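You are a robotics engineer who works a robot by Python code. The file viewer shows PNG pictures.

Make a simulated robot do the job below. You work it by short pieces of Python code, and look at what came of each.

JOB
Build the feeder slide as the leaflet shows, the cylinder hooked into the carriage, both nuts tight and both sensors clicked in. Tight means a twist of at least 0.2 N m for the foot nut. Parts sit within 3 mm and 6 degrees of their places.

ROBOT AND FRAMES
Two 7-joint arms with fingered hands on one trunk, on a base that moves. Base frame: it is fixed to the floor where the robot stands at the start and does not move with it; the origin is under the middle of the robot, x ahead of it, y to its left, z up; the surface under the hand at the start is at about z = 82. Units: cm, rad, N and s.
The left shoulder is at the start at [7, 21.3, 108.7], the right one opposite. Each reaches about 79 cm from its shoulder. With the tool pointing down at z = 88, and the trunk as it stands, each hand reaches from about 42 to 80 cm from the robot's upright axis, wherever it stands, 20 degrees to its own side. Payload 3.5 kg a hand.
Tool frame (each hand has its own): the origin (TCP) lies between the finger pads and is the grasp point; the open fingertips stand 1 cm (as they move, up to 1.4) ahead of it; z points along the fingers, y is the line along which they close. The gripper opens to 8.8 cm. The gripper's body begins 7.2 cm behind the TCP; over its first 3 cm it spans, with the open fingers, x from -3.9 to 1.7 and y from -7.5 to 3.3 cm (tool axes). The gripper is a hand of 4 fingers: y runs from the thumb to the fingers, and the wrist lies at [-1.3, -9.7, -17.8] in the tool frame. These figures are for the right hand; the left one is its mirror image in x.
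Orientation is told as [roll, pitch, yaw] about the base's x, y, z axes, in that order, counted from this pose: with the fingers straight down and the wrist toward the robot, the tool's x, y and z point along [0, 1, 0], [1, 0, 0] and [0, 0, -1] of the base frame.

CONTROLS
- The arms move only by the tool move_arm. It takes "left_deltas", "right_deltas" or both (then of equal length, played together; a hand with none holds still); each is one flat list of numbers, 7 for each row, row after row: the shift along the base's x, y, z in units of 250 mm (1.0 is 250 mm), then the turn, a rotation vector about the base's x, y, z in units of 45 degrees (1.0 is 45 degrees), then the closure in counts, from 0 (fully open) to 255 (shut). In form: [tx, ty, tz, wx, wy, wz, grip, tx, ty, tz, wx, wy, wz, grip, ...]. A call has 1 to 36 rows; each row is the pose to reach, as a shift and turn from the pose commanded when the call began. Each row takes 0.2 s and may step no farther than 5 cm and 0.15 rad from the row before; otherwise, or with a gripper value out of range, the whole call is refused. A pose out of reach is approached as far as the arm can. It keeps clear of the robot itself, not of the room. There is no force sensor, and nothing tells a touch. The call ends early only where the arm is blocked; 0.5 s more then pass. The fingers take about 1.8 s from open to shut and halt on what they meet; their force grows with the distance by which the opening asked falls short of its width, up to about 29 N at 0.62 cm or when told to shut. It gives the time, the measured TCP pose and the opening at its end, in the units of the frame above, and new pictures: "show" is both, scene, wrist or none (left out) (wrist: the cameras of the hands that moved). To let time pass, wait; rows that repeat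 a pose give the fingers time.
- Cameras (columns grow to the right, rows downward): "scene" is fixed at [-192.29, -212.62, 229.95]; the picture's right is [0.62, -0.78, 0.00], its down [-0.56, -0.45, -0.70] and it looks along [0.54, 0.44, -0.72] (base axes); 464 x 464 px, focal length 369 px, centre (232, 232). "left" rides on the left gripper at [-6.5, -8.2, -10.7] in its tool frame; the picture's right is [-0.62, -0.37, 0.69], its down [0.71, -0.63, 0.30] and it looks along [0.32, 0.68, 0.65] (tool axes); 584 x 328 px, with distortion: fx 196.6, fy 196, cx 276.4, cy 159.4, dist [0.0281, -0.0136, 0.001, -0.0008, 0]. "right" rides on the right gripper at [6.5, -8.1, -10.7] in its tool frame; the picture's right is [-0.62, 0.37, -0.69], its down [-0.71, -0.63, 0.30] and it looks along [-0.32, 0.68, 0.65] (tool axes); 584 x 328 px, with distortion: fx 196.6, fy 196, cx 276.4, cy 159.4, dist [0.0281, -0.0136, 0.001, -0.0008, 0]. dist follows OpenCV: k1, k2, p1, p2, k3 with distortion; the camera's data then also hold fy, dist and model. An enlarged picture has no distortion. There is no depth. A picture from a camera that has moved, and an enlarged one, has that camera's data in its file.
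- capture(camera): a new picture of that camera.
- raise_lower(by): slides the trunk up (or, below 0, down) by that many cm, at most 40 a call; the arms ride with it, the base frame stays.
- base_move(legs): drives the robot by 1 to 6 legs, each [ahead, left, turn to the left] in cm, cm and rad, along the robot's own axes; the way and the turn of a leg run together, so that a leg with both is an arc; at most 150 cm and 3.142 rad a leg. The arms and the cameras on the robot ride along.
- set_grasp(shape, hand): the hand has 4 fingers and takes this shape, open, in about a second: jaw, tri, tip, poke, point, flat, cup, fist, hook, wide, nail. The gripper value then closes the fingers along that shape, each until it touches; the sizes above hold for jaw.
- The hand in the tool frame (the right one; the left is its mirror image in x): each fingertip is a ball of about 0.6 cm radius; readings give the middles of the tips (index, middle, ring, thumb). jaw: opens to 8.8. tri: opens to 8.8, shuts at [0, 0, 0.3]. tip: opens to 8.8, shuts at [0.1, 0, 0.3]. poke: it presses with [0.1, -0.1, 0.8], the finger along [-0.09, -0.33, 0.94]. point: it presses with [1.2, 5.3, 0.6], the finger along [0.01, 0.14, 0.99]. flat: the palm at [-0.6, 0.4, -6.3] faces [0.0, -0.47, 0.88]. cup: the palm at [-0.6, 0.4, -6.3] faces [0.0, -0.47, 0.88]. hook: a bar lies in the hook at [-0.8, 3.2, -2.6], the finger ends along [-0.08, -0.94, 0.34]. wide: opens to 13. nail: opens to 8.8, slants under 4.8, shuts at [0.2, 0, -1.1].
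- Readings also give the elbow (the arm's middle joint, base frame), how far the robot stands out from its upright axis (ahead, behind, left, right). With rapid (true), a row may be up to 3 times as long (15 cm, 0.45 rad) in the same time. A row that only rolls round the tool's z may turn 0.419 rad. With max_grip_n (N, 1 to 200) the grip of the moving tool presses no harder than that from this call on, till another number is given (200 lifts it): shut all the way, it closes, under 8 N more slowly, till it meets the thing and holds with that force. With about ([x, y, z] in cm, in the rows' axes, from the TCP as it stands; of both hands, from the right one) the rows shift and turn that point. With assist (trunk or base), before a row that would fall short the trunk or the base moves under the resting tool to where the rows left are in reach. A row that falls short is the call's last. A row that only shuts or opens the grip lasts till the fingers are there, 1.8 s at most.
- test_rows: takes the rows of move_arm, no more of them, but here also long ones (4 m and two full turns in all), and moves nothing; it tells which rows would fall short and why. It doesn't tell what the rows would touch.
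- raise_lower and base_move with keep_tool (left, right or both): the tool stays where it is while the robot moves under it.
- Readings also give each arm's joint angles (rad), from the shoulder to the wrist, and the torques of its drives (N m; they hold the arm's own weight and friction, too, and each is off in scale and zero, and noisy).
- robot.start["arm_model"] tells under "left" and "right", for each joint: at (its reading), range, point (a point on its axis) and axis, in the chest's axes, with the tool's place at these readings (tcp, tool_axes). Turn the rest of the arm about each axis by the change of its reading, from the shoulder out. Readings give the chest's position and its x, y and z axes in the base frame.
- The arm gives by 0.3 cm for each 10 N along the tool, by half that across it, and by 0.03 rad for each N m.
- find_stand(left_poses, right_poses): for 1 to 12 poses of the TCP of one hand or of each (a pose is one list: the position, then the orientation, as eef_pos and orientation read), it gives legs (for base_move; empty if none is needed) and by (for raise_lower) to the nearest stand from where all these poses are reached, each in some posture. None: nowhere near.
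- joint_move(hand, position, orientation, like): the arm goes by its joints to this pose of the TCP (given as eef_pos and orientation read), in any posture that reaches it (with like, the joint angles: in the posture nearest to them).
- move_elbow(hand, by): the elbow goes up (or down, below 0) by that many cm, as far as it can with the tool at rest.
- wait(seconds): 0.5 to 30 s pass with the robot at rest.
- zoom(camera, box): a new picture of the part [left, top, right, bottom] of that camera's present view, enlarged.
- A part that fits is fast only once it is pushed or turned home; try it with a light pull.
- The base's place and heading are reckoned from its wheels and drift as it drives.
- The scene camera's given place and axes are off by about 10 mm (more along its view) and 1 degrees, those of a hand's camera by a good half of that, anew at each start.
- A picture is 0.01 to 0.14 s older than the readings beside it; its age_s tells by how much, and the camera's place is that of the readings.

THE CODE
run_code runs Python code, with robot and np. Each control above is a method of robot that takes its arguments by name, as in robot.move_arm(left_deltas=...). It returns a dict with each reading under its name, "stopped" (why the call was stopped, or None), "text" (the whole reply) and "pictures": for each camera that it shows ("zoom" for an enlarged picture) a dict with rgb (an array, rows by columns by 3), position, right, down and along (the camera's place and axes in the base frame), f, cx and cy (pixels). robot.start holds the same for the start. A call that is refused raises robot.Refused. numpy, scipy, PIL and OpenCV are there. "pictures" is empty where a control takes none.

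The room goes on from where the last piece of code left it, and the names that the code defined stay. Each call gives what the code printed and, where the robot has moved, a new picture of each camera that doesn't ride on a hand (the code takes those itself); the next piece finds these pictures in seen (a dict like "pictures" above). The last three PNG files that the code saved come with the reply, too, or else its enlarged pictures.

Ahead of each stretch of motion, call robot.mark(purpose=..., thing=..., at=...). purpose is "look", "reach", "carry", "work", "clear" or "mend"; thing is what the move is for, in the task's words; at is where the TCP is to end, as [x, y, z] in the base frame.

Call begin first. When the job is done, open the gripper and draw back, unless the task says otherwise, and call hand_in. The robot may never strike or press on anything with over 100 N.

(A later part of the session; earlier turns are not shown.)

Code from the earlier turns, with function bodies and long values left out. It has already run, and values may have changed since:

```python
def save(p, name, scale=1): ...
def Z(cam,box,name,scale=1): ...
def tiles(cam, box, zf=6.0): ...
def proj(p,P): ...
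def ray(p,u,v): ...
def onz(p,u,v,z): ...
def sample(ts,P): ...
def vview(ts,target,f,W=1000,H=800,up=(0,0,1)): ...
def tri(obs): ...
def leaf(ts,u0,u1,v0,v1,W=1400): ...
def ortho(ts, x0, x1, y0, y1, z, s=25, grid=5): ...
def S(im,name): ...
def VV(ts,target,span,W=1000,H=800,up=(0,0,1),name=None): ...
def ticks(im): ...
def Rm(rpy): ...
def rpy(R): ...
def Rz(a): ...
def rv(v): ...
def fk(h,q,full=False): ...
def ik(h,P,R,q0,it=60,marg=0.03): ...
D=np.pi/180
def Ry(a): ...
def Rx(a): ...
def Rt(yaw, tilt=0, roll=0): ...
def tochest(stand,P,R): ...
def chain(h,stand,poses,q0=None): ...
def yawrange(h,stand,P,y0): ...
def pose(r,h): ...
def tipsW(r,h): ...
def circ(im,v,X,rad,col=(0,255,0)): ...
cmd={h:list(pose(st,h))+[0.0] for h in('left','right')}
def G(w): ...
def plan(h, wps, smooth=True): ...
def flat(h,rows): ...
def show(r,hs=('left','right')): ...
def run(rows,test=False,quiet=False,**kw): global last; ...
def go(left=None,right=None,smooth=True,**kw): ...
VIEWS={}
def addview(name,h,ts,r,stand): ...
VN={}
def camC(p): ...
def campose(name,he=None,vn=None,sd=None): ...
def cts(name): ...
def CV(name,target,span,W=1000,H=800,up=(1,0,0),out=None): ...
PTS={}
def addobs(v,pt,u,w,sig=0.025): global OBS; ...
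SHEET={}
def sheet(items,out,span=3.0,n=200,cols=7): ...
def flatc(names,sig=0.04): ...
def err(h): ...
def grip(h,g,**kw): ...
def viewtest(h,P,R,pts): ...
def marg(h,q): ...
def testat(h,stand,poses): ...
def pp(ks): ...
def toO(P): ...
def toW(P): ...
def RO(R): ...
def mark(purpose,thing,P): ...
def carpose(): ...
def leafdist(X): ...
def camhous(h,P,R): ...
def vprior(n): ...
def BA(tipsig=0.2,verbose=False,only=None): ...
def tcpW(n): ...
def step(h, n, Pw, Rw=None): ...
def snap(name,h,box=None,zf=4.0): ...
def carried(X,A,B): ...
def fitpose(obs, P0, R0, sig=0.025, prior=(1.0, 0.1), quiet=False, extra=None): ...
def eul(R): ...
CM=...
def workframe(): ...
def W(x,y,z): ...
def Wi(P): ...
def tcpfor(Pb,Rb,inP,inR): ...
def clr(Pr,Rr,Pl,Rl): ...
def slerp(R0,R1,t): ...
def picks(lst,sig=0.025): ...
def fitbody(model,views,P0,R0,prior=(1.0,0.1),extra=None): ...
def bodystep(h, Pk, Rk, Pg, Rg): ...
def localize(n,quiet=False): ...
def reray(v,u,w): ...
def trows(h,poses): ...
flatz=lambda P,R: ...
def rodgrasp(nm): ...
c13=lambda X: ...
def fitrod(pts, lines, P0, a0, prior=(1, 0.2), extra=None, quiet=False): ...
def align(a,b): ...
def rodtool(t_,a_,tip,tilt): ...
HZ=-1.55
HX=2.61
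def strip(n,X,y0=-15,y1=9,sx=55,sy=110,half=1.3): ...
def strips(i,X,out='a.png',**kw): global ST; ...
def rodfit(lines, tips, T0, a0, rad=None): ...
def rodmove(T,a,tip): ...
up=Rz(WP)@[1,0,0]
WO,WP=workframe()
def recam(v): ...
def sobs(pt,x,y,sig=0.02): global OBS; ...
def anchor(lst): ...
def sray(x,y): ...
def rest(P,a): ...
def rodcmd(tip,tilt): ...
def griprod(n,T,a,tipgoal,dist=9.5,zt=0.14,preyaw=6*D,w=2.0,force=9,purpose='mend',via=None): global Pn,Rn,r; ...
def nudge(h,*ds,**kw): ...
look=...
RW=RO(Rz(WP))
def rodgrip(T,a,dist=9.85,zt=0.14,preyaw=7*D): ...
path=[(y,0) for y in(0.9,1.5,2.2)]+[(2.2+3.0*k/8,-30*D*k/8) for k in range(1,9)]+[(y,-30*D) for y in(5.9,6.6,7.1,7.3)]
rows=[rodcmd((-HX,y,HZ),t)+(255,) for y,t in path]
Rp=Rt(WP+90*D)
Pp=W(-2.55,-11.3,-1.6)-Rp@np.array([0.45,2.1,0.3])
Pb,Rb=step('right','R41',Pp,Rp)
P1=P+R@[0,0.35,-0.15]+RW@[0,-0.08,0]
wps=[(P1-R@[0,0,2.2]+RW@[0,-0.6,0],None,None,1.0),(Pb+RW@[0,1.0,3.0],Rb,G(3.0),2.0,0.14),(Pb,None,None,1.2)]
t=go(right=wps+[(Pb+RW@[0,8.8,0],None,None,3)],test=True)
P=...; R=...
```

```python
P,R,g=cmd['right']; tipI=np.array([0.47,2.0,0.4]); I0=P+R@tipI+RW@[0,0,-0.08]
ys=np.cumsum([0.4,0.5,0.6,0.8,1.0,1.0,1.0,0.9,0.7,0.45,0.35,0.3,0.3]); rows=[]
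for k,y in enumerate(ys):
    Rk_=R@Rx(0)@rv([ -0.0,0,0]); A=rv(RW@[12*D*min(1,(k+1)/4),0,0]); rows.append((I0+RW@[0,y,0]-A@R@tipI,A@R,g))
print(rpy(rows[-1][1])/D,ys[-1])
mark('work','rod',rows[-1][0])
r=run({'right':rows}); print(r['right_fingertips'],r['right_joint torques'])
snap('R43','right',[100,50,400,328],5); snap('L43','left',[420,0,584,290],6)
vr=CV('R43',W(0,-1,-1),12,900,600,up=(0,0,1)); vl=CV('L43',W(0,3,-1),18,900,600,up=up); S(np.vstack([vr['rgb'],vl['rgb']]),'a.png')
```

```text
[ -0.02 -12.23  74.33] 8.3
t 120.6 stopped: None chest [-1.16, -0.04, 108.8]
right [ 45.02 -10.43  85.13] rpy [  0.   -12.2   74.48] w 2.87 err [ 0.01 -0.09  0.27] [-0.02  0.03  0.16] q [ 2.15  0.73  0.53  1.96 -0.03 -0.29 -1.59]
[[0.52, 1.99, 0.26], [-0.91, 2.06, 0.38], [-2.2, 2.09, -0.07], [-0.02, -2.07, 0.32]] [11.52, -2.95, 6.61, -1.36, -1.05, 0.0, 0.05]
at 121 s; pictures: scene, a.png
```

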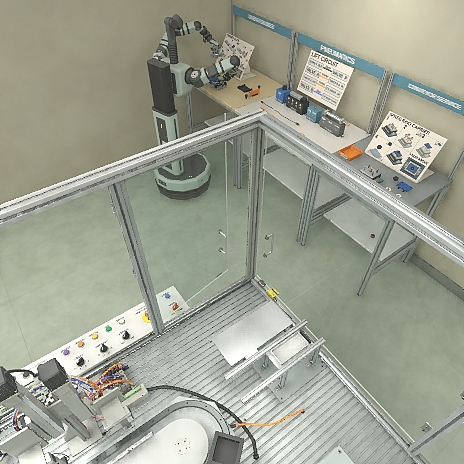

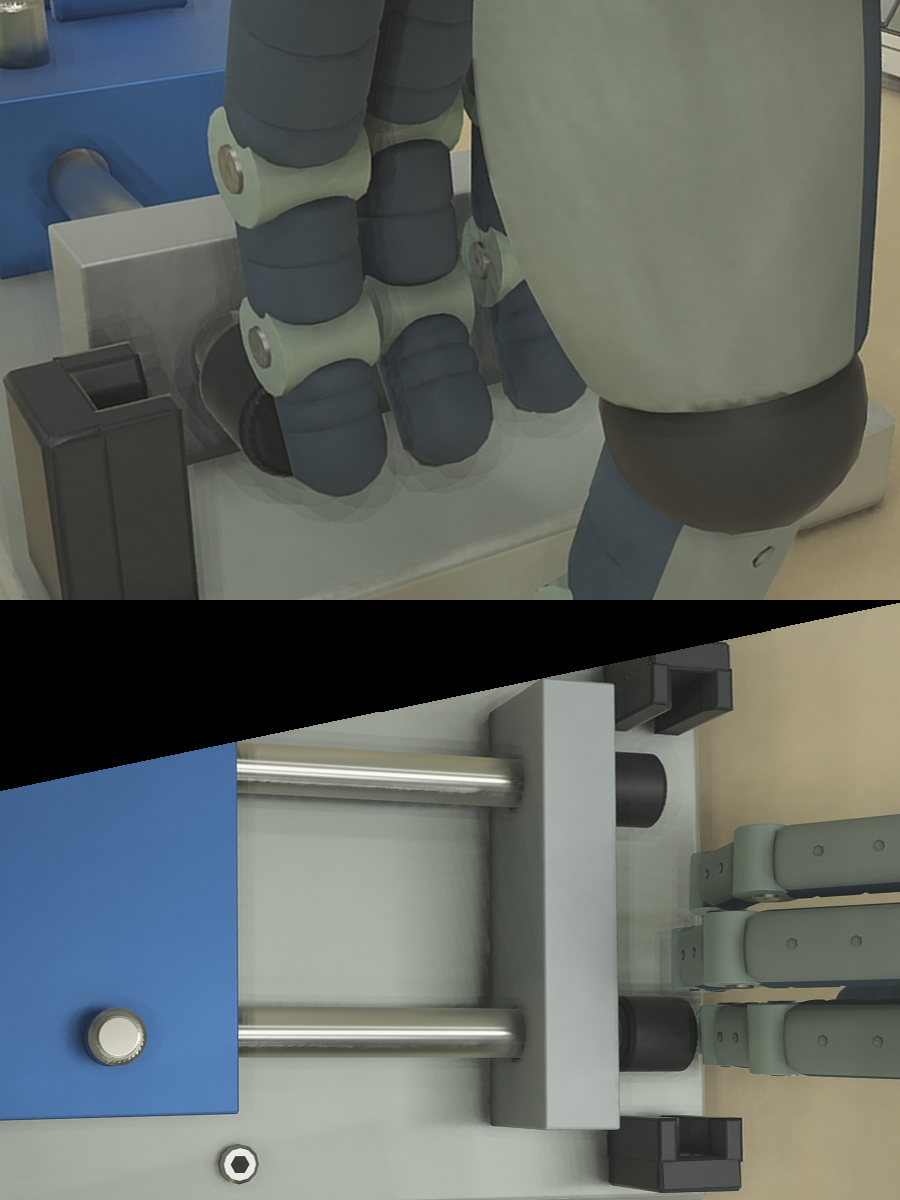

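```python
r=nudge('right',(0,0.25,0),(0,0.25,0),(0,0.2,0),(0,0.1,0)); print(r['right_joint torques'])
snap('R44','right',[100,50,400,328],5); snap('L44','left',[380,0,584,290],6)
vr=CV('R44',W(0,-1,-1),12,900,500,up=(0,0,1)); vl=CV('L44',W(0,-0.5,-1),14,900,800,up=up); S(ticks(np.vstack([vr['rgb'],vl['rgb']])),'a.png')
```

```text
t 121.6 stopped: None chest [-1.19, -0.08, 108.81]
right [44.99 -9.67 85.13] rpy [  0.   -12.2   74.48] w 2.85 err [-0.23 -0.1   0.27] [-0.02  0.03  0.16] q [ 2.13  0.71  0.55  1.95 -0.04 -0.27 -1.58]
[[0.45, 1.88, 0.28], [-0.91, 2.06, 0.38], [-2.2, 2.09, -0.07], [-0.02, -2.07, 0.32]] 2.85
[11.65, -3.1, 7.12, -1.52, -1.31, 0.04, 0.08]
at 122 s; pictures: scene, a.png
```

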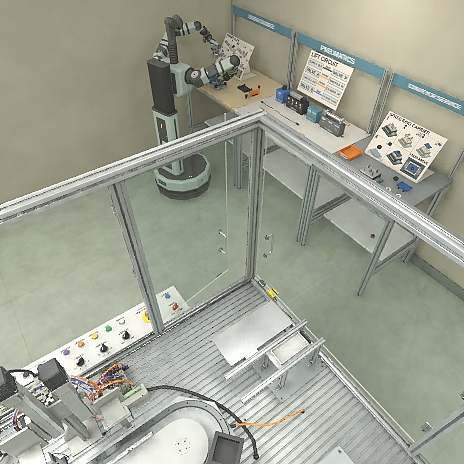

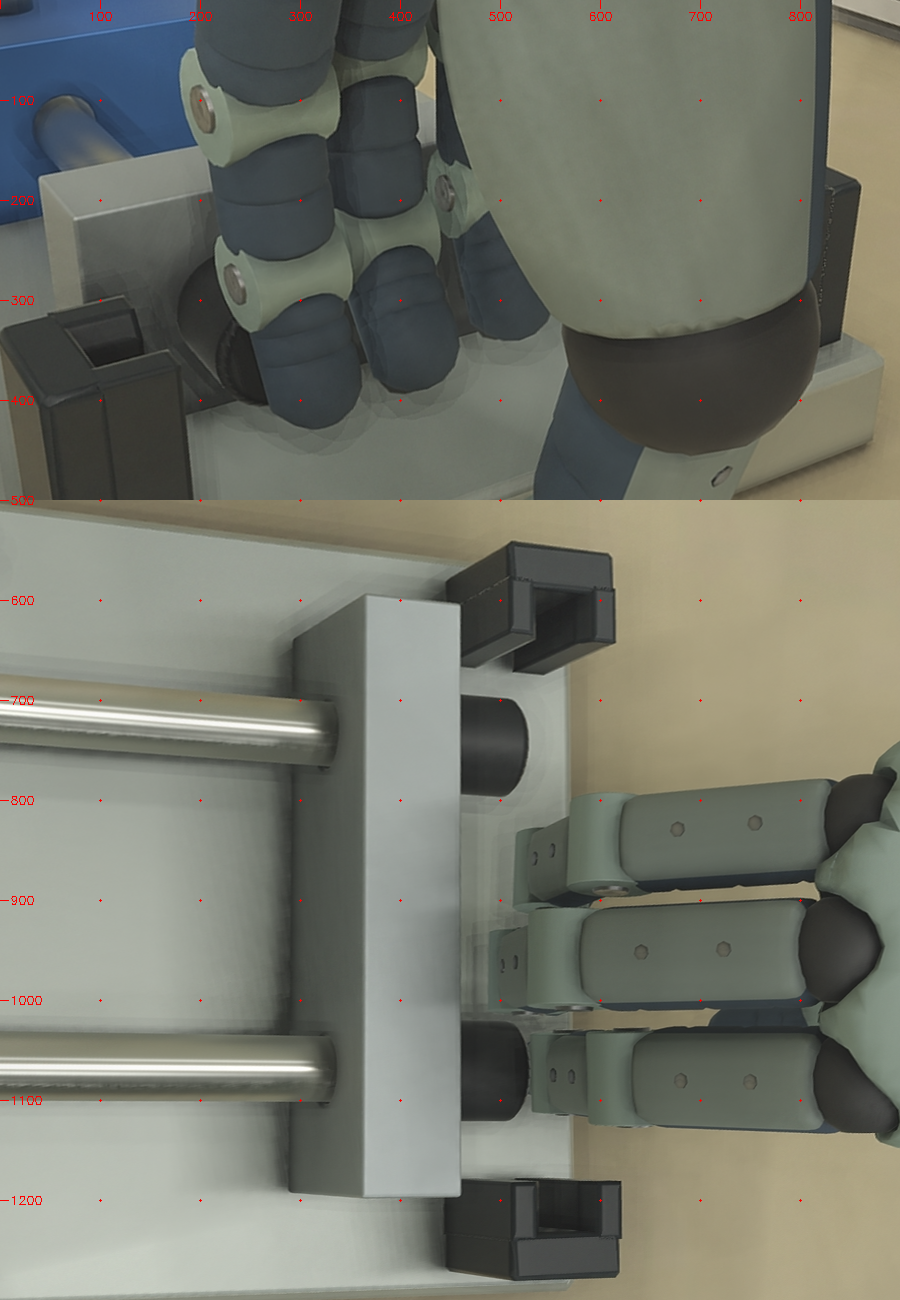

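```python
BA(); WO,WP=workframe(); RW=RO(Rz(WP)); print(WO,WP/D)
kd=PTS['kF']-PTS['kN']; kY=np.arctan2(kd[1],kd[0]); KL=np.linalg.norm(kd); print(KL,kY/D,PTS['kF'],PTS['kN'])
Rk=Rz(kY); PTS['kNb']=PTS['kN']+[0,0,-4.4]; PTS['kN2']=PTS['kN']+Rk@[0,-0.6,0]; PTS['kF2']=PTS['kF']+Rk@[0,-0.6,0]
PTS.update(pNL=W(-5.78,-1.2,-0.62),pNR=W(-5.78,-3.0,-0.62),sF=W(5.15,-2.1,-0.62),sN=W(-5.15,-2.1,-0.62))
sheet([('R0','kNb'),('L1','kNb'),('R5','kNb'),('R12','kNb'),('R0','kN2'),('R5','kN2'),('L1','kN2'),('L36','sF'),('L25','sF'),('R0','sF'),('L36','sN'),('L44','sN'),('L4','sN'),('R16','sF')],'a.png',span=2.8)
```

```text
cost 120.9 rms 0.03 tipz -0.13 bad []
left [0.73 0.02 0.46] [-0.32  0.86 -0.14] sd [0.09 0.06 0.07]
right [-0.28  0.59 -0.43] [-0.16 -0.02 -0.23] sd [0.08 0.07 0.06]
stand 1 [ 0.2 -0. ] -0.04
stand 2 [0.06 0.1 ] -0.12
[48.33 -6.07 86.75] -15.912358323421392
9.909348448047314 -15.922434335221915 [ 60.34 -40.49  86.75] [ 50.82 -37.77  86.8 ]
at 122 s; pictures: a.png
```

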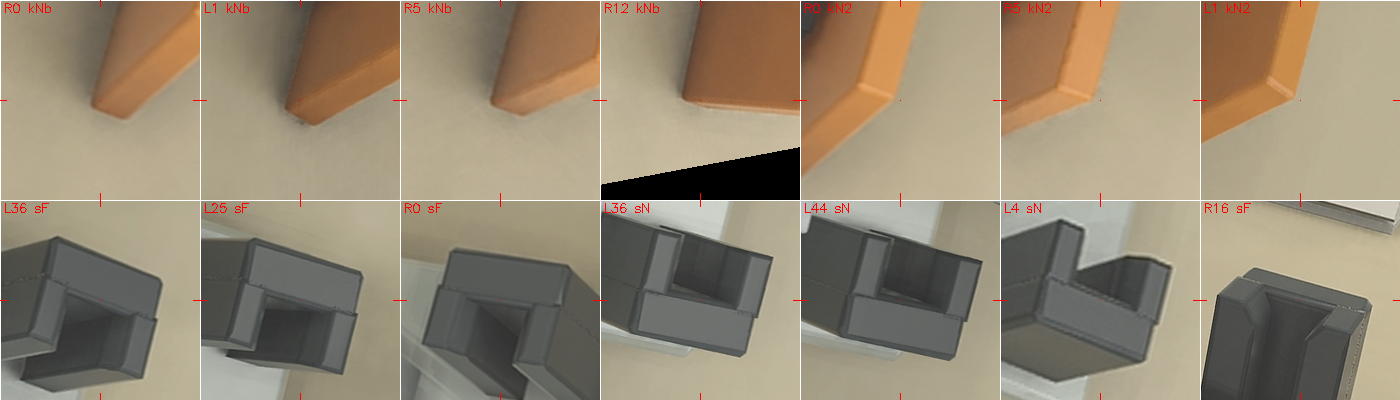

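```python
picks([(92,106),(286,108),(492,104),(684,99),(892,98),(1092,99),(1294,98)])
X,e_=tri([(recam(SHEET[(0,i)][0]),u,w) for i,(u,w) in enumerate([(92,106),(86,108),(92,104),(84,99)])]); print(X,e_); PTS['kNb']=X
KH=PTS['kN'][2]-X[2]+0.03; KT=0.5; KL=10.0
Kc=(PTS['kF']+PTS['kN'])/2+Rk@[0,-0.24,0]; print(Kc,KH)
Rg=Rt(kY+98*D); Pg=Kc+[0,0,-0.62]-Rg@np.array([0,-0.1,0])
Pn,Rn=step('right','R44',Pg,Rg); P0=cmd['right'][0]
mark('reach','orange plate',Pn)
wps=[(P0+RW@[0,-1.5,0.5],None,None,1.0),(P0+RW@[1.5,-6,5],None,None,3),(Pn+[0,3,5],Rn,G(3.2),3.5),(Pn+[0,0,2.2],None,None,1.8)]
t=go(right=wps+[(Pn,None,None,2)],test=True)
if 'every row' in t['text']:
    r=go(right=wps)
    p=snap('R45','right',[0,0,400,328],5); save(p,'b.png',1.5)
    PTS['kNb2']=PTS['kNb']+Rk@[0,-0.48,0]
    sheet([('R45',p) for p in('kN','kN2','kF','kF2','kNb2','nutN','postTR')],'a.png')
```

```text
[ 50.81 -37.75  82.08] [0.006042659068247402, 0.004713716946881645, 0.008177972963661002, 0.007978015073527106]
[ 55.51 -39.36  86.77] 4.750128226302549
18 rows; every row is in reach
right fingertips at the last pose, as now bent (base frame): [[55.3, -37.2, 85.8], [56.8, -37.2, 85.8], [58.1, -37.4, 86.1], [55.3, -41.2, 85.8]]
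t 125.8 stopped: None chest [-1.13, -0.1, 108.81]
right [ 55.42 -39.18  88.35] rpy [ 0.11 -0.17 82.33] w 3.01 err [-0.29 -0.05  0.25] [0.24 0.12 0.29] q [ 1.92  0.7   0.39  0.76 -0.06 -1.38 -1.85]
at 126 s; pictures: scene, b.png, a.png
```

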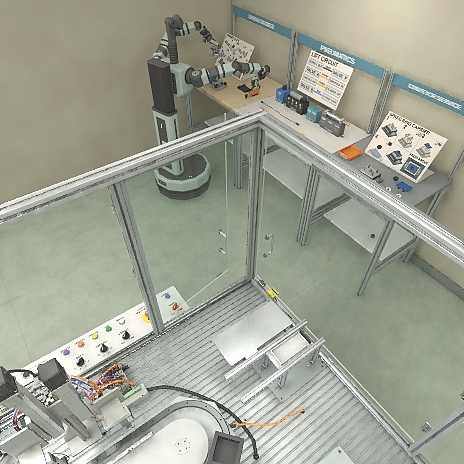

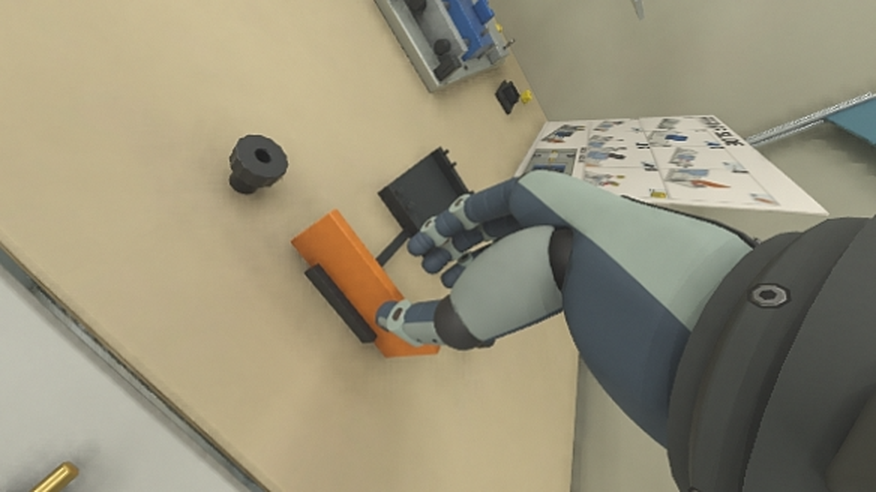

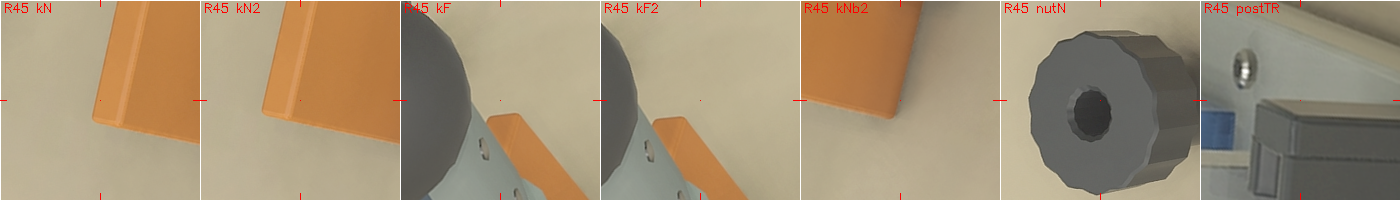

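```python
picks([(93,120),(1089,114),(486,117)]); picks([(289,122)],0.04)
BA(); WO,WP=workframe(); RW=RO(Rz(WP)); print(WO,WP/D,VN['R45']-vprior('R45'))
kd=PTS['kF']-PTS['kN']; kY=np.arctan2(kd[1],kd[0]); Rk=Rz(kY); Kc=(PTS['kF']+PTS['kN'])/2+Rk@[0,-0.24,0]
Rg=Rt(kY+98*D); Pg=Kc+[0,0,-0.6]-Rg@np.array([0,-0.1,0])
Pn,Rn=step('right','R45',Pg,Rg); print(Pn-cmd['right'][0])
r=go(right=[(Pn,Rn,G(2.2),1.0)])
r=grip('right',255,max_grip_n=8)
P0=cmd['right'][0].copy()
Kg=W(0,-2.08,-3.12+KH)
way=[bodystep('right',Kc,Rk,Kg+d,Rz(WP)) for d in(RW@[0.6,-4,3.6],np.array([0,0,3.3]))]
mark('carry','orange plate',way[-1][0]-[0,0,3.3])
r=go(right=[(P0+[0,0,1.6],None,None,0.8),(P0+[-0.7,2.5,4.5],None,None,2.0),way[0]+(None,3.2),way[1]+(None,1.5)]); print(r['right_fingertips'],r['right_gripper_width'])
KM=dict(tNi=(-5,.25,0),tNo=(-5,-.25,0),tFi=(5,.25,0),tFo=(5,-.25,0),bNi=(-5,.25,-KH),bNo=(-5,-.25,-KH),bFi=(5,.25,-KH),bFo=(5,-.25,-KH))
def ksheet(i,Pk,Rk,out='a.png',span=3.0):
    snap('R%d'%i,'right',[0,0,400,328],5); snap('L%d'%i,'left',[380,0,584,290],6)
    for k in KM: PTS['k_'+k]=Pk+Rk@np.array(KM[k])
    sheet([('R%d'%i,p) for p in('k_tNi','k_tNo','k_tFo','k_bNo','k_bFo','blkNR','pNR')]+[('L%d'%i,p) for p in('k_tNi','k_tFi','k_bNi','k_bFi','blkNL','blkTL','scrD')],out,span=span)
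ksheet(46,Kg+[0,0,3.3],Rz(WP))
```

```text
cost 130.7 rms 0.029 tipz 0.0 bad []
left [0.85 0.05 0.5 ] [-0.27  0.87 -0.1 ] sd [0.09 0.05 0.07]
right [-0.37  0.71 -0.42] [-0.18  0.03 -0.17] sd [0.07 0.06 0.06]
stand 1 [ 0.2  -0.01] -0.05
stand 2 [0.09 0.05] -0.1
[48.29 -6.11 86.63] -15.974916501995457 [ 0.1  -0.07  0.01 -0.    0.   -0.  ]
[-0.12  0.05 -2.32]
t 127.1 stopped: None chest [-1.08, -0.12, 108.73]
right [ 55.3  -39.02  85.96] rpy [ 0.06  0.23 82.45] w 2.02 err [-0.29  0.06  0.18] [-0.    0.24  0.55] q [ 1.88  0.7   0.39  0.77 -0.08 -1.33 -1.86]
t 128.6 stopped: None chest [-1.1, -0.11, 108.73]
right [ 55.3  -39.02  86.01] rpy [ 0.06  0.23 82.28] w 0.0 err [-0.29  0.06  0.23] [0.   0.24 0.38] q [ 1.88  0.7   0.39  0.77 -0.08 -1.33 -1.86]
[[0.41, 0.43, 0.42], [-0.92, 0.37, 0.2], [-2.26, 0.08, 0.06], [0.01, -1.02, 0.34]]
t 133.1 stopped: None chest [-1.19, -0.15, 108.78]
right [47.84 -7.79 90.77] rpy [ 0.11  0.4  81.76] w 0.0 err [0.01 0.04 0.11] [-0.16  0.32  0.  ] q [ 2.28  0.47  0.61  1.76  0.13 -0.55 -1.45]
[[0.49, 0.37, 0.45], [-0.92, 0.37, 0.2], [-2.26, 0.08, 0.06], [0.01, -1.02, 0.34]] 0.0
at 133 s; pictures: scene, a.png
```

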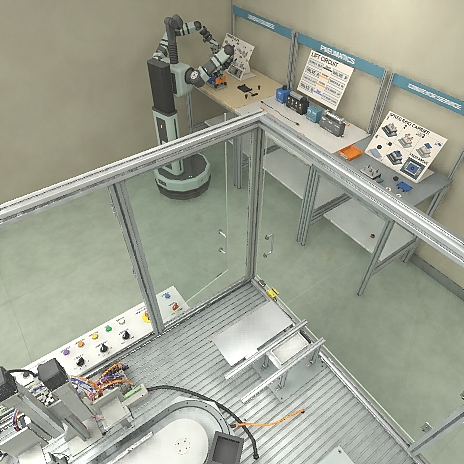

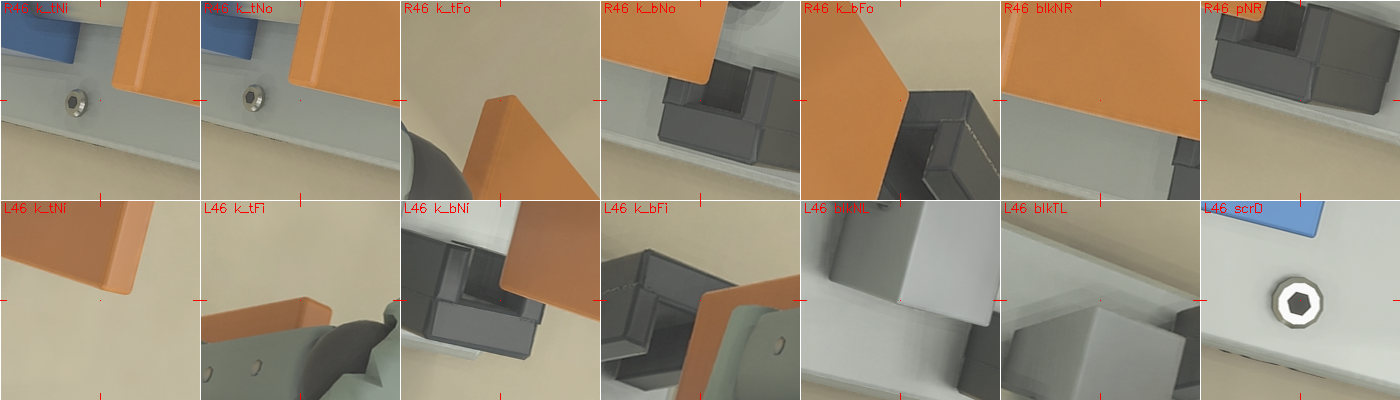

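```python
addobs(SHEET[(0,0)][0],'scrD',74,103); addobs(SHEET[(0,4)][0],'postTR',171,91)
picks([(1305,102),(899,301),(1098,306),(1299,304),(112,86),(314,88),(515,95),(708,84),(909,92),(103,289),(305,296),(500,286),(701,295)])
localize('R46');localize('L46')
Pk,Rk=fitbody(KM,['R46','L46'],Kg+[0,0,3.3],Rz(WP)); print(Wi(Pk),eul(Rz(WP).T@Rk),Wi(Pk+Rk@[-5,0,-KH]),Wi(Pk+Rk@[5,0,-KH]))
print(Wi(PTS['postTL']),Wi(PTS['postTR']))
Kg=W(0,-2.09,-3.12+KH)
Pn,Rn=bodystep('right',Pk,Rk,Kg+[0,0,2.45],Rz(WP))
r=go(right=[(Pn+[0,0,0.5],Rn,None,0.5),(Pn,None,None,0.5)],smooth=False); print(r['right_fingertips'])
ksheet(47,Kg+[0,0,2.45],Rz(WP))
```

```text
R46 res [0.03 0.02 0.02] [ 0.   -0.01  0.14]
L46 res [0.03 0.02 0.01] [0.05 0.01 0.08]
fit res [0.03 0.01 0.01 0.04 0.03 0.01 0.04 0.02 0.06] sd [0.01 0.01 0.01] [0.24 0.14 0.12]
[ 0.22 -2.16  4.9 ] [ 1.   -0.04 -0.36] [-4.77 -2.05  0.14] [ 5.23 -2.11  0.15]
[ 5.77 -1.19 -0.58] [ 5.79 -2.98 -0.61]
t 133.8 stopped: None chest [-1.18, -0.16, 108.78]
right [47.7  -7.65 90.01] rpy [ 0.11  0.97 82.39] w 0.0 err [0.07 0.06 0.17] [0.22 0.09 0.27] q [ 2.26  0.45  0.6   1.76  0.13 -0.53 -1.45]
[[0.49, 0.37, 0.45], [-0.92, 0.37, 0.2], [-2.26, 0.08, 0.06], [0.01, -1.02, 0.34]]
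at 134 s; pictures: scene, a.png
```

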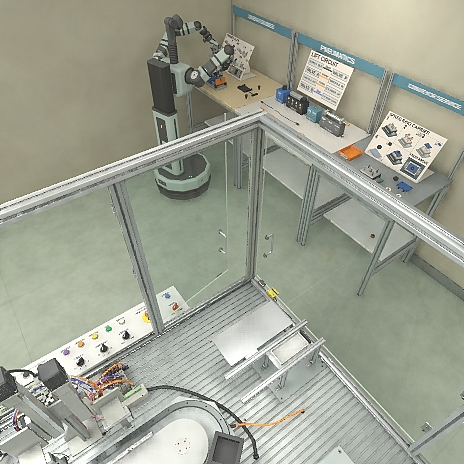

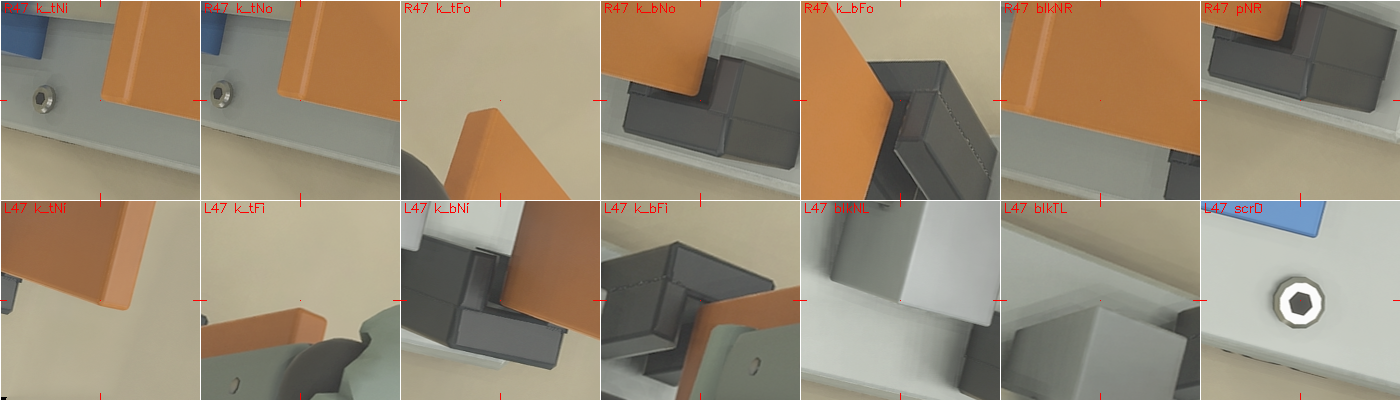

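```python
mark('work','orange plate',cmd['right'][0]-[0,0,2.55])
r=nudge('right',*[(0,0,-d) for d in(0.25,0.3,0.4,0.5,0.5,0.35,0.2,0.08)])
ksheet(48,Kg,Rz(WP))
```

```text
t 135.5 stopped: None chest [-1.21, -0.15, 108.79]
right [47.55 -7.82 87.57] rpy [ 0.06  0.86 82.39] w 0.0 err [-0.08 -0.11  0.31] [0.33 0.01 0.27] q [ 2.21  0.44  0.58  1.76  0.11 -0.49 -1.48]
[[0.49, 0.37, 0.45], [-0.92, 0.37, 0.2], [-2.26, 0.08, 0.06], [0.01, -1.02, 0.34]] 0.0
at 136 s; pictures: scene, a.png
```

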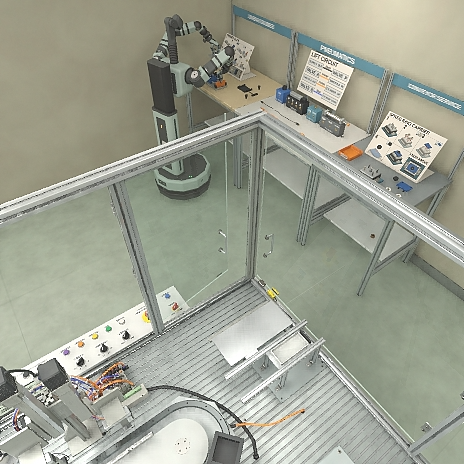

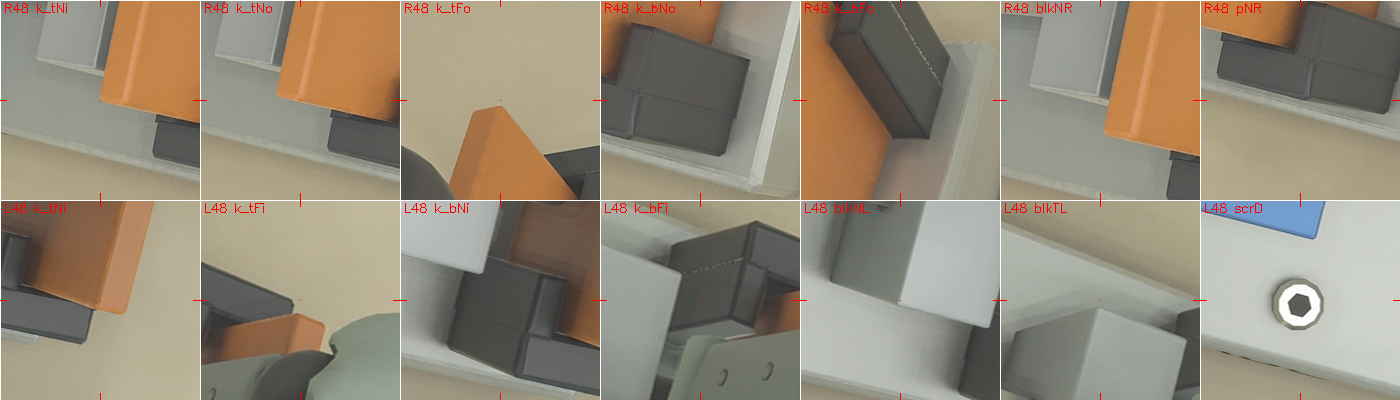

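```python
picks([(1305,100),(899,304),(1098,308),(1299,305)]); addobs(SHEET[(0,5)][0],'blkNR',103,96)
localize('R48');localize('L48')
Rf=Rt(WP+90*D); Pf=W(0,15.25,1.05)-Rf@np.array([-0.22,2.05,0.35])
Pb,Rb=step('right','R48',Pf,Rf); P0=cmd['right'][0].copy()
Pl,Rl=step('left','L48',W(1,29.5,13.5),Rt(WP-8*D))
wr=[(P0+[0,0,2.0],None,G(2.2),1.0),(P0+RW@[0,3,3.6],None,G(3.0),2.0),(Pb+[0,0,3.0],Rb,None,2.5),(Pb,None,None,1.0)]
wl=[(Pl,Rl,None,2.6)]
rr_,rl_=plan('right',wr),plan('left',wl); rl_+=[rl_[-1]]*(len(rr_)-len(rl_))
print([clr(a[0],a[1],b[0],b[1]) for a,b in zip(rr_,rl_)])
t=go(left=wl,right=wr,test=True)
if 'fall short' not in t['text']:
    mark('clear','orange plate',P0+[0,0,2])
    r=grip('right',G(1.5))
    mark('reach','carriage',Pb)
    r=go(left=wl,right=wr); print(r['right_fingertips'],r['left_fingertips'],r['left_gripper_width'])
    p=snap('R49','right',[0,0,400,328],5); p=snap('L49','left',[250,0,584,328],6); save(p,'b.png',1.5)
    Pk,Rk=W(0,11.0,0),Rz(WP+np.pi/2)
    for k in CM: PTS['k_'+k]=Pk+Rk@np.array(CM[k])
    sheet([('R49',p) for p in('scrD','rbNR','stN','k_c1','k_c4','k_pinB','k_b1')]+[('L49',p) for p in('scrD','rbNR','stN','scrB','k_c1','k_c4','k_pinB')],'a.png')
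```

```text
R48 res [0.03 0.03] [-0.02  0.09 -0.02]
L48 res [0.02 0.02 0.01] [0.08 0.02 0.08]
[8.6, 9.0, 8.9, 8.5, 8.1, 7.6, 6.7, 4.8, 3.2, 3.0, 3.5, 3.9, 4.1]
13 rows; every row is in reach
left fingertips at the last pose, as now bent (base frame): [[58.8, 21.2, 99.8], [59.1, 22.2, 99.8], [59.7, 23.6, 100.1], [55.3, 23.0, 99.9]]
right fingertips at the last pose, as now bent (base frame): [[51.2, 7.2, 87.5], [52.5, 6.8, 87.7], [53.8, 6.1, 87.8], [51.3, 5.7, 87.6]]
t 137.0 stopped: None chest [-1.2, -0.17, 108.79]
right [47.48 -7.68 87.34] rpy [ 0.11  0.86 82.28] w 1.53 err [-0.15  0.03  0.08] [0.34 0.07 0.15] q [ 2.21  0.44  0.58  1.76  0.1  -0.49 -1.48]
[[0.46, 1.5, 0.38], [-0.91, 1.22, 0.32], [-2.29, 1.44, -0.03], [0.07, -1.53, 0.16]]
t 140.5 stopped: None chest [-1.24, 0.09, 108.87]
left [ 57.19  22.03 100.07] rpy [ -0.06  -0.11 -24.12] w 2.04 err [-0.2  -0.01  0.11] [-0.11  0.06  0.02] q [ 2.13  0.78  1.24  1.54  1.03 -0.16 -1.15]
right [51.56  6.7  87.93] rpy [ 0.11  0.34 74.08] w 2.91 err [-0.14  0.05  0.2 ] [-0.01  0.14  0.28] q [ 2.05  0.09  0.79  1.44  0.18 -0.41 -1.16]
[[0.57, 2.11, 0.27], [-0.83, 2.06, 0.32], [-2.3, 2.07, -0.01], [0.0, -2.11, 0.21]] [[0.02, 1.82, 0.3], [1.02, 1.73, 0.34], [2.52, 1.63, -0.14], [0.17, -2.16, 0.21]] 2.04
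at 141 s; pictures: scene, b.png, a.png
```

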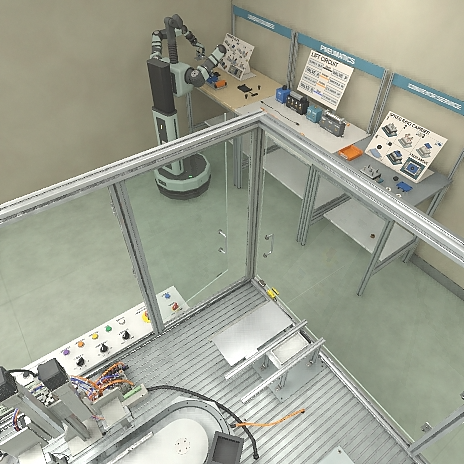

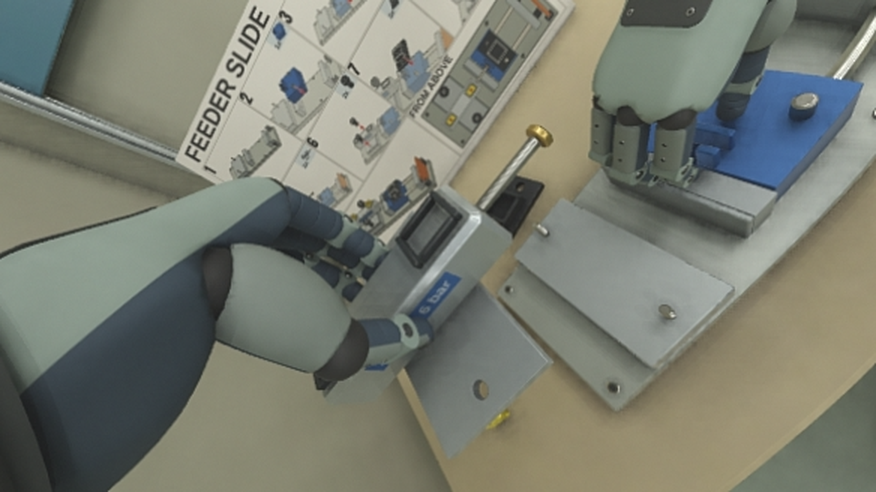

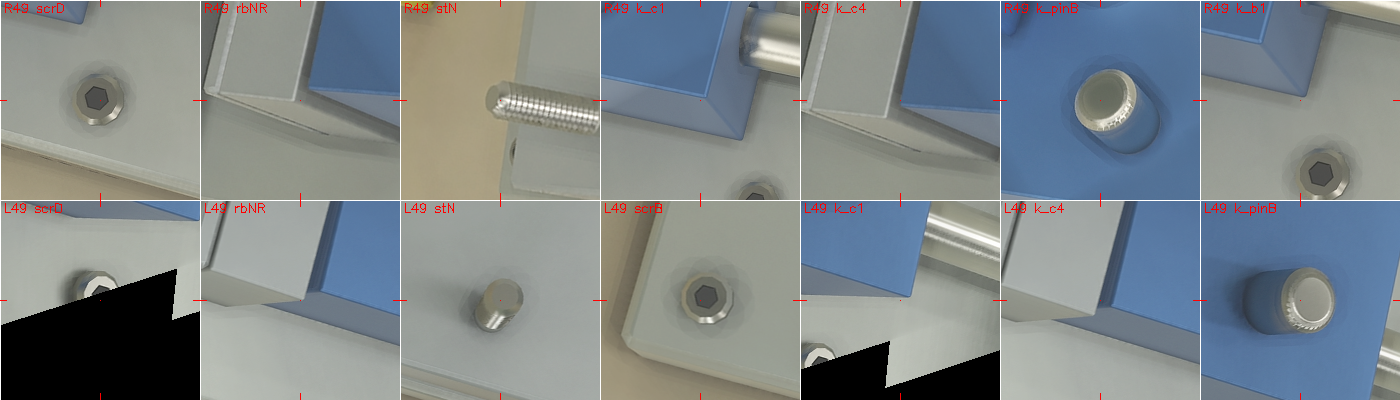

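```python
picks([(96,98),(295,100),(495,99),(707,97),(902,101),(1102,97),(1305,96),(304,299),(503,297),(706,297),(910,296),(1105,297),(1311,300)])
localize('R49');localize('L49')
flatz=lambda P,R:np.r_[R[2,:2]/0.002,(P[2]-WO[2]-0.02)/0.04]
for vs in(['R49'],['L49']):
    Pk,Rk=fitbody(CM,vs,Pk,Rk,extra=flatz); print(Wi(Pk),eul(Rz(WP+np.pi/2).T@Rk))
P,R=tcpW('R49'); print([Wi(P+R@t_) for t_ in np.array(r['right_fingertips'])])
print(Wi(PTS['stN']),Wi(PTS['stF']),(Rz(-np.arctan2(*(PTS['h1']-PTS['h2'])[1::-1]))@(PTS['head']-(PTS['h1']+PTS['h2'])/2)),np.linalg.norm(PTS['h1']-PTS['h2']))
```

```text
R49 res [0.01 0.02 0.01] [-0.01 -0.05 -0.05]
L49 res [0.01 0.02 0.02] [-0.04  0.06  0.02]
fit res [0.02 0.01 0.01 0.01] sd [0.02 0.03 0.03] [0.11 0.11 0.27]
[ 0.02 10.91  0.02] [-0.01 -0.01  0.78]
fit res [0.03 0.06 0.05] sd [0.01 0.04 0.04] [0.11 0.11 0.3 ]
[ 0.02 10.95  0.05] [-0.    0.03  0.11]
[array([-0.79, 15.18,  1.01]), array([ 0.61, 15.13,  0.95]), array([ 2.08, 15.14,  1.28]), array([-0.22, 10.96,  1.09])]
[-4.82 22.74  1.32] [ 4.76 22.74  1.32] [ 0.01 -9.64  1.59] 9.628282795551355
at 141 s; pictures: none, as the robot has not moved
```

```python
mark('work','carriage',cmd['right'][0]+RW@[0,-0.66,0])
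r=nudge('right',(0.05,-0.25,0),(0,-0.2,0),(0,-0.13,0),(0,-0.08,0))
def csheet(i):
    global Pk,Rk
    snap('R%d'%i,'right',[0,60,400,328],5); snap('L%d'%i,'left',[380,0,584,328],6)
    Pk,Rk=W(0,10.68,0.02),Rz(WP+np.pi/2)
    for k in CM: PTS['k_'+k]=Pk+Rk@np.array(CM[k])
    sheet([('R%d'%i,p) for p in('scrD','rbNR','stN','k_c1','k_c4','k_pinB','k_b1')]+[('L%d'%i,p) for p in('stF','rbNR','stN','scrB','k_c1','k_c4','k_pinB')],'a.png')
csheet(50)
```

```text
t 141.8 stopped: None chest [-1.23, 0.12, 108.87]
right [51.53  5.98 87.92] rpy [ 0.11  0.34 74.08] w 3.07 err [-0.04 -0.02  0.19] [-0.01  0.14  0.28] q [ 2.06  0.1   0.78  1.46  0.18 -0.41 -1.17]
[[0.42, 2.19, 0.42], [-0.94, 2.1, 0.45], [-2.3, 2.07, -0.01], [0.0, -2.11, 0.21]] 3.07
at 142 s; pictures: scene, a.png
```

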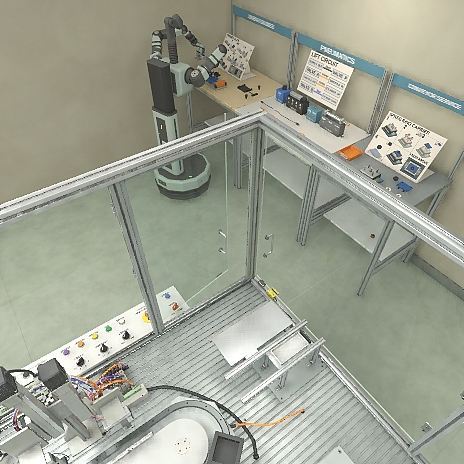

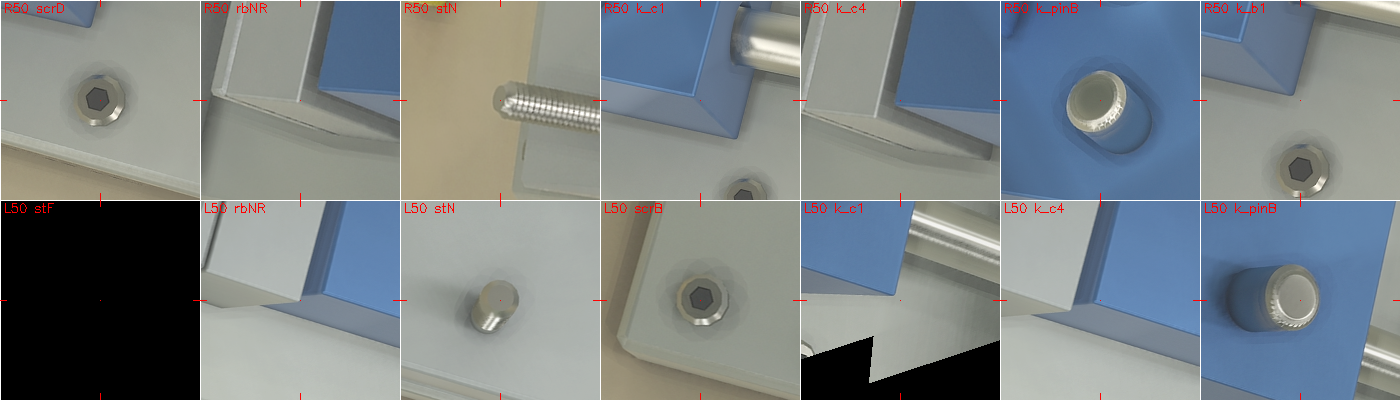

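```python
cc=(PTS['h1']+PTS['h2'])/2; cy=np.arctan2(*(PTS['h1']-PTS['h2'])[1::-1])
YM={k:Rz(cy).T@(PTS[k]-cc) for k in('h1','h2','f1','f2','f3','f4','head','rimA','rimB','rimC')}; print(YM)
VIEWS['L2'].setdefault('cmd',None)
P2,R2=tcpW('L2'); yP,yR=R2.T@(cc-P2),R2.T@Rz(cy); print(yP)
snap('L50','left',[230,0,584,328],6); picks_=None
P,R=tcpW('L50'); Pk,Rk=P+R@yP,R@yR
for k in YM: PTS['k_'+k]=Pk+Rk@YM[k]
PTS.update(padNL=W(-5.9,25.9,-1.2),padNR=W(-5.9,19.5,-1.2),padFR=W(5.9,19.5,-1.2),padFL=W(5.9,25.9,-1.2))
sheet([('L50',p) for p in('k_h2','k_f3','k_f4','k_head','k_rimA','k_rimB','k_rimC','stF','stN','scrA','scrB','rbNR','padNR','padNL')]+[('L0','padNR'),('L5','padNR'),('R9','padNR'),('L0','padNL'),('L5','padNL'),('L0','padFR'),('L50','padFR')],'a.png',span=3.5)
```

```text
{'h1': array([ 4.81, -0.  , -0.  ]), 'h2': array([-4.81, -0.  ,  0.  ]), 'f1': array([ 5.78,  2.93, -0.  ]), 'f2': array([ 5.79, -2.99, -0.01]), 'f3': array([-5.79,  2.92, -0.03]), 'f4': array([-5.79, -3.02, -0.03]), 'head': array([ 0.01, -9.64,  1.59]), 'rimA': array([ 0.94, -5.1 ,  3.65]), 'rimB': array([-0.92, -5.11,  3.37]), 'rimC': array([-0.92, -2.49,  3.34])}
[-0.11 -0.12  2.16]
at 142 s; pictures: a.png
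```

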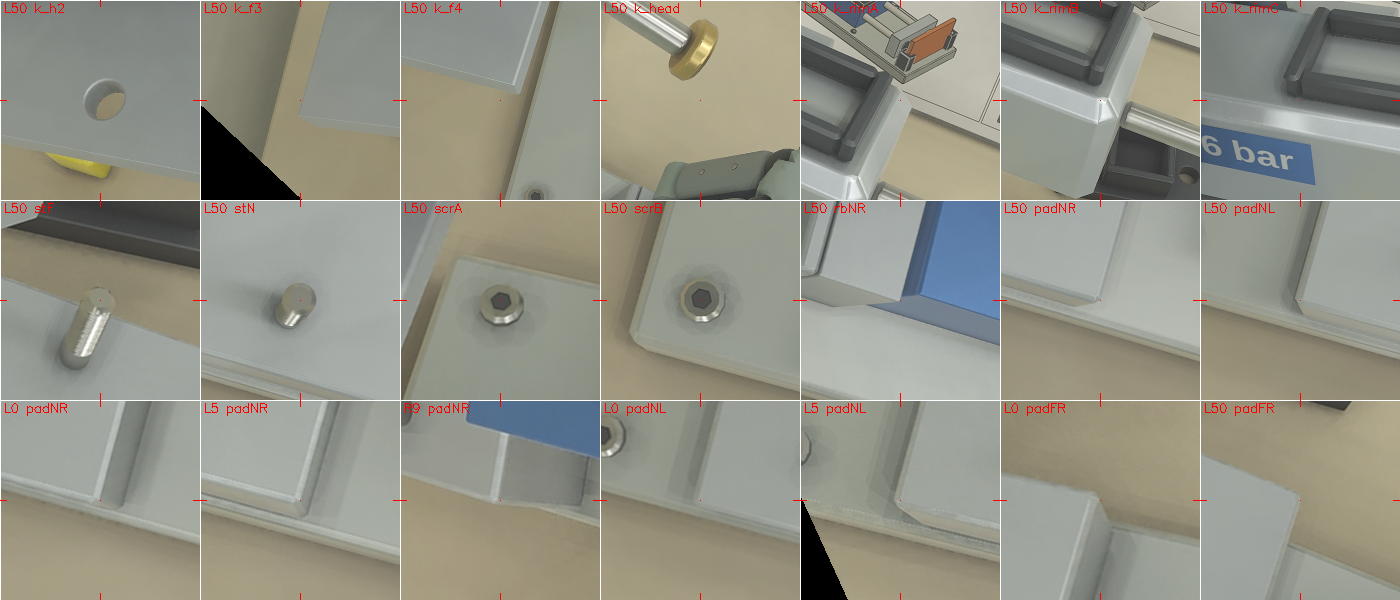

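```python
picks([(104,100),(299,119),(518,91),(693,52),(100,301),(299,298),(502,301),(701,299),(901,300)]); picks([(885,75),(1096,77),(1293,91)],0.05)
localize('L50')
Pk,Rk=fitbody(YM,['L50'],Pk,Rk); print(Wi(Pk),eul(Rz(WP).T@Rk))
P,R=tcpW('L50'); print('in hand',R.T@(Pk-P),eul(Rk.T@R@yR))
Yg=W(-0.02,22.74,-0.7)
Pl,Rl=bodystep('left',Pk,Rk,Yg+[0,0,3.2],Rz(WP))
P0=cmd['right'][0].copy(); Pb,Rb=step('right','R50',W(2.5,0.5,7.5),Rt(WP+90*D))
wr=[(P0+RW@[0,0.5,1.0],None,None,0.6),(P0+RW@[0,0.2,3.2],None,None,1.6),(Pb,Rb,None,3.0)]
wl=[(cmd['left'][0]+[0,0,-0.5],None,None,0.13),(Pl+[0,0,2.5],Rl,None,2.0),(Pl,None,None,1.0)]
rr_,rl_=plan('right',wr),plan('left',wl); n=max(len(rr_),len(rl_)); rl_+=[rl_[-1]]*(n-len(rl_)); rr_+=[rr_[-1]]*(n-len(rr_))
print([clr(a[0],a[1],b[0],b[1]) for a,b in zip(rr_,rl_)])
t=go(left=wl,right=wr,test=True)
def ysheet(i,Pk,Rk):
    p=snap('R%d'%i,'right',[100,0,400,328],6); save(p,'b.png',1.5); snap('L%d'%i,'left',[230,0,584,328],6)
    for k in YM: PTS['k_'+k]=Pk+Rk@YM[k]
    sheet([('L%d'%i,p) for p in('k_h2','k_f3','k_f4','k_head','stN','scrB','rbNR')]+[('R%d'%i,p) for p in('k_h2','k_f3','k_f4','k_head','k_h1','k_f2','stN','stF','scrD','rbNR','blkNL')]+[('L%d'%i,p) for p in('scrD','blkNL','padNR')],'a.png',span=3.0)
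if 'fall short' not in t['text']:
    mark('carry','cylinder',Pl-[0,0,3.2])
    r=go(left=wl,right=wr); print(r['left_fingertips'])
    ysheet(51,Yg+[0,0,3.2],Rz(WP))
```

```text
L50 res [0.01 0.03 0.02 0.01 0.02] [-0.03  0.    0.04]
fit res [0.04 0.01 0.04 0.01 0.05 0.05 0.03] sd [0.02 0.02 0.13] [0.32 1.85 0.25]
[ 0.83 29.8  11.31] [ 1.57 -0.6  -1.76]
in hand [ 0.33 -0.18  2.1 ] [-1.79  0.17 -6.39]
[4.0, 3.5, 3.1, 3.2, 3.2, 3.6, 4.7, 6.2, 7.5, 8.3, 8.7, 9.1, 9.2]
13 rows; every row is in reach
left fingertips at the last pose, as now bent (base frame): [[56.1, 14.8, 91.0], [56.4, 15.7, 91.0], [56.9, 17.2, 91.3], [52.6, 16.4, 91.1]]
right fingertips at the last pose, as now bent (base frame): [[50.8, -4.0, 93.7], [52.2, -4.4, 93.7], [53.5, -4.9, 94.1], [50.1, -8.4, 93.9]]
t 145.3 stopped: None chest [-1.2, 0.07, 108.81]
left [54.43 15.4  91.34] rpy [ -1.72   0.46 -22.35] w 2.04 err [-0.26 -0.14  0.19] [-0.08  0.21  0.06] q [ 1.99  0.74  1.21  1.77  0.91  0.09 -0.9 ]
right [50.77 -6.2  94.18] rpy [-0.11  0.06 73.97] w 3.06 err [-0.06  0.03  0.23] [-0.2   0.07  0.15] q [ 2.29  0.42  0.67  1.67  0.19 -0.55 -1.3 ]
[[0.02, 1.82, 0.3], [1.02, 1.73, 0.34], [2.52, 1.63, -0.14], [0.17, -2.16, 0.21]]
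at 145 s; pictures: scene, b.png, a.png
```

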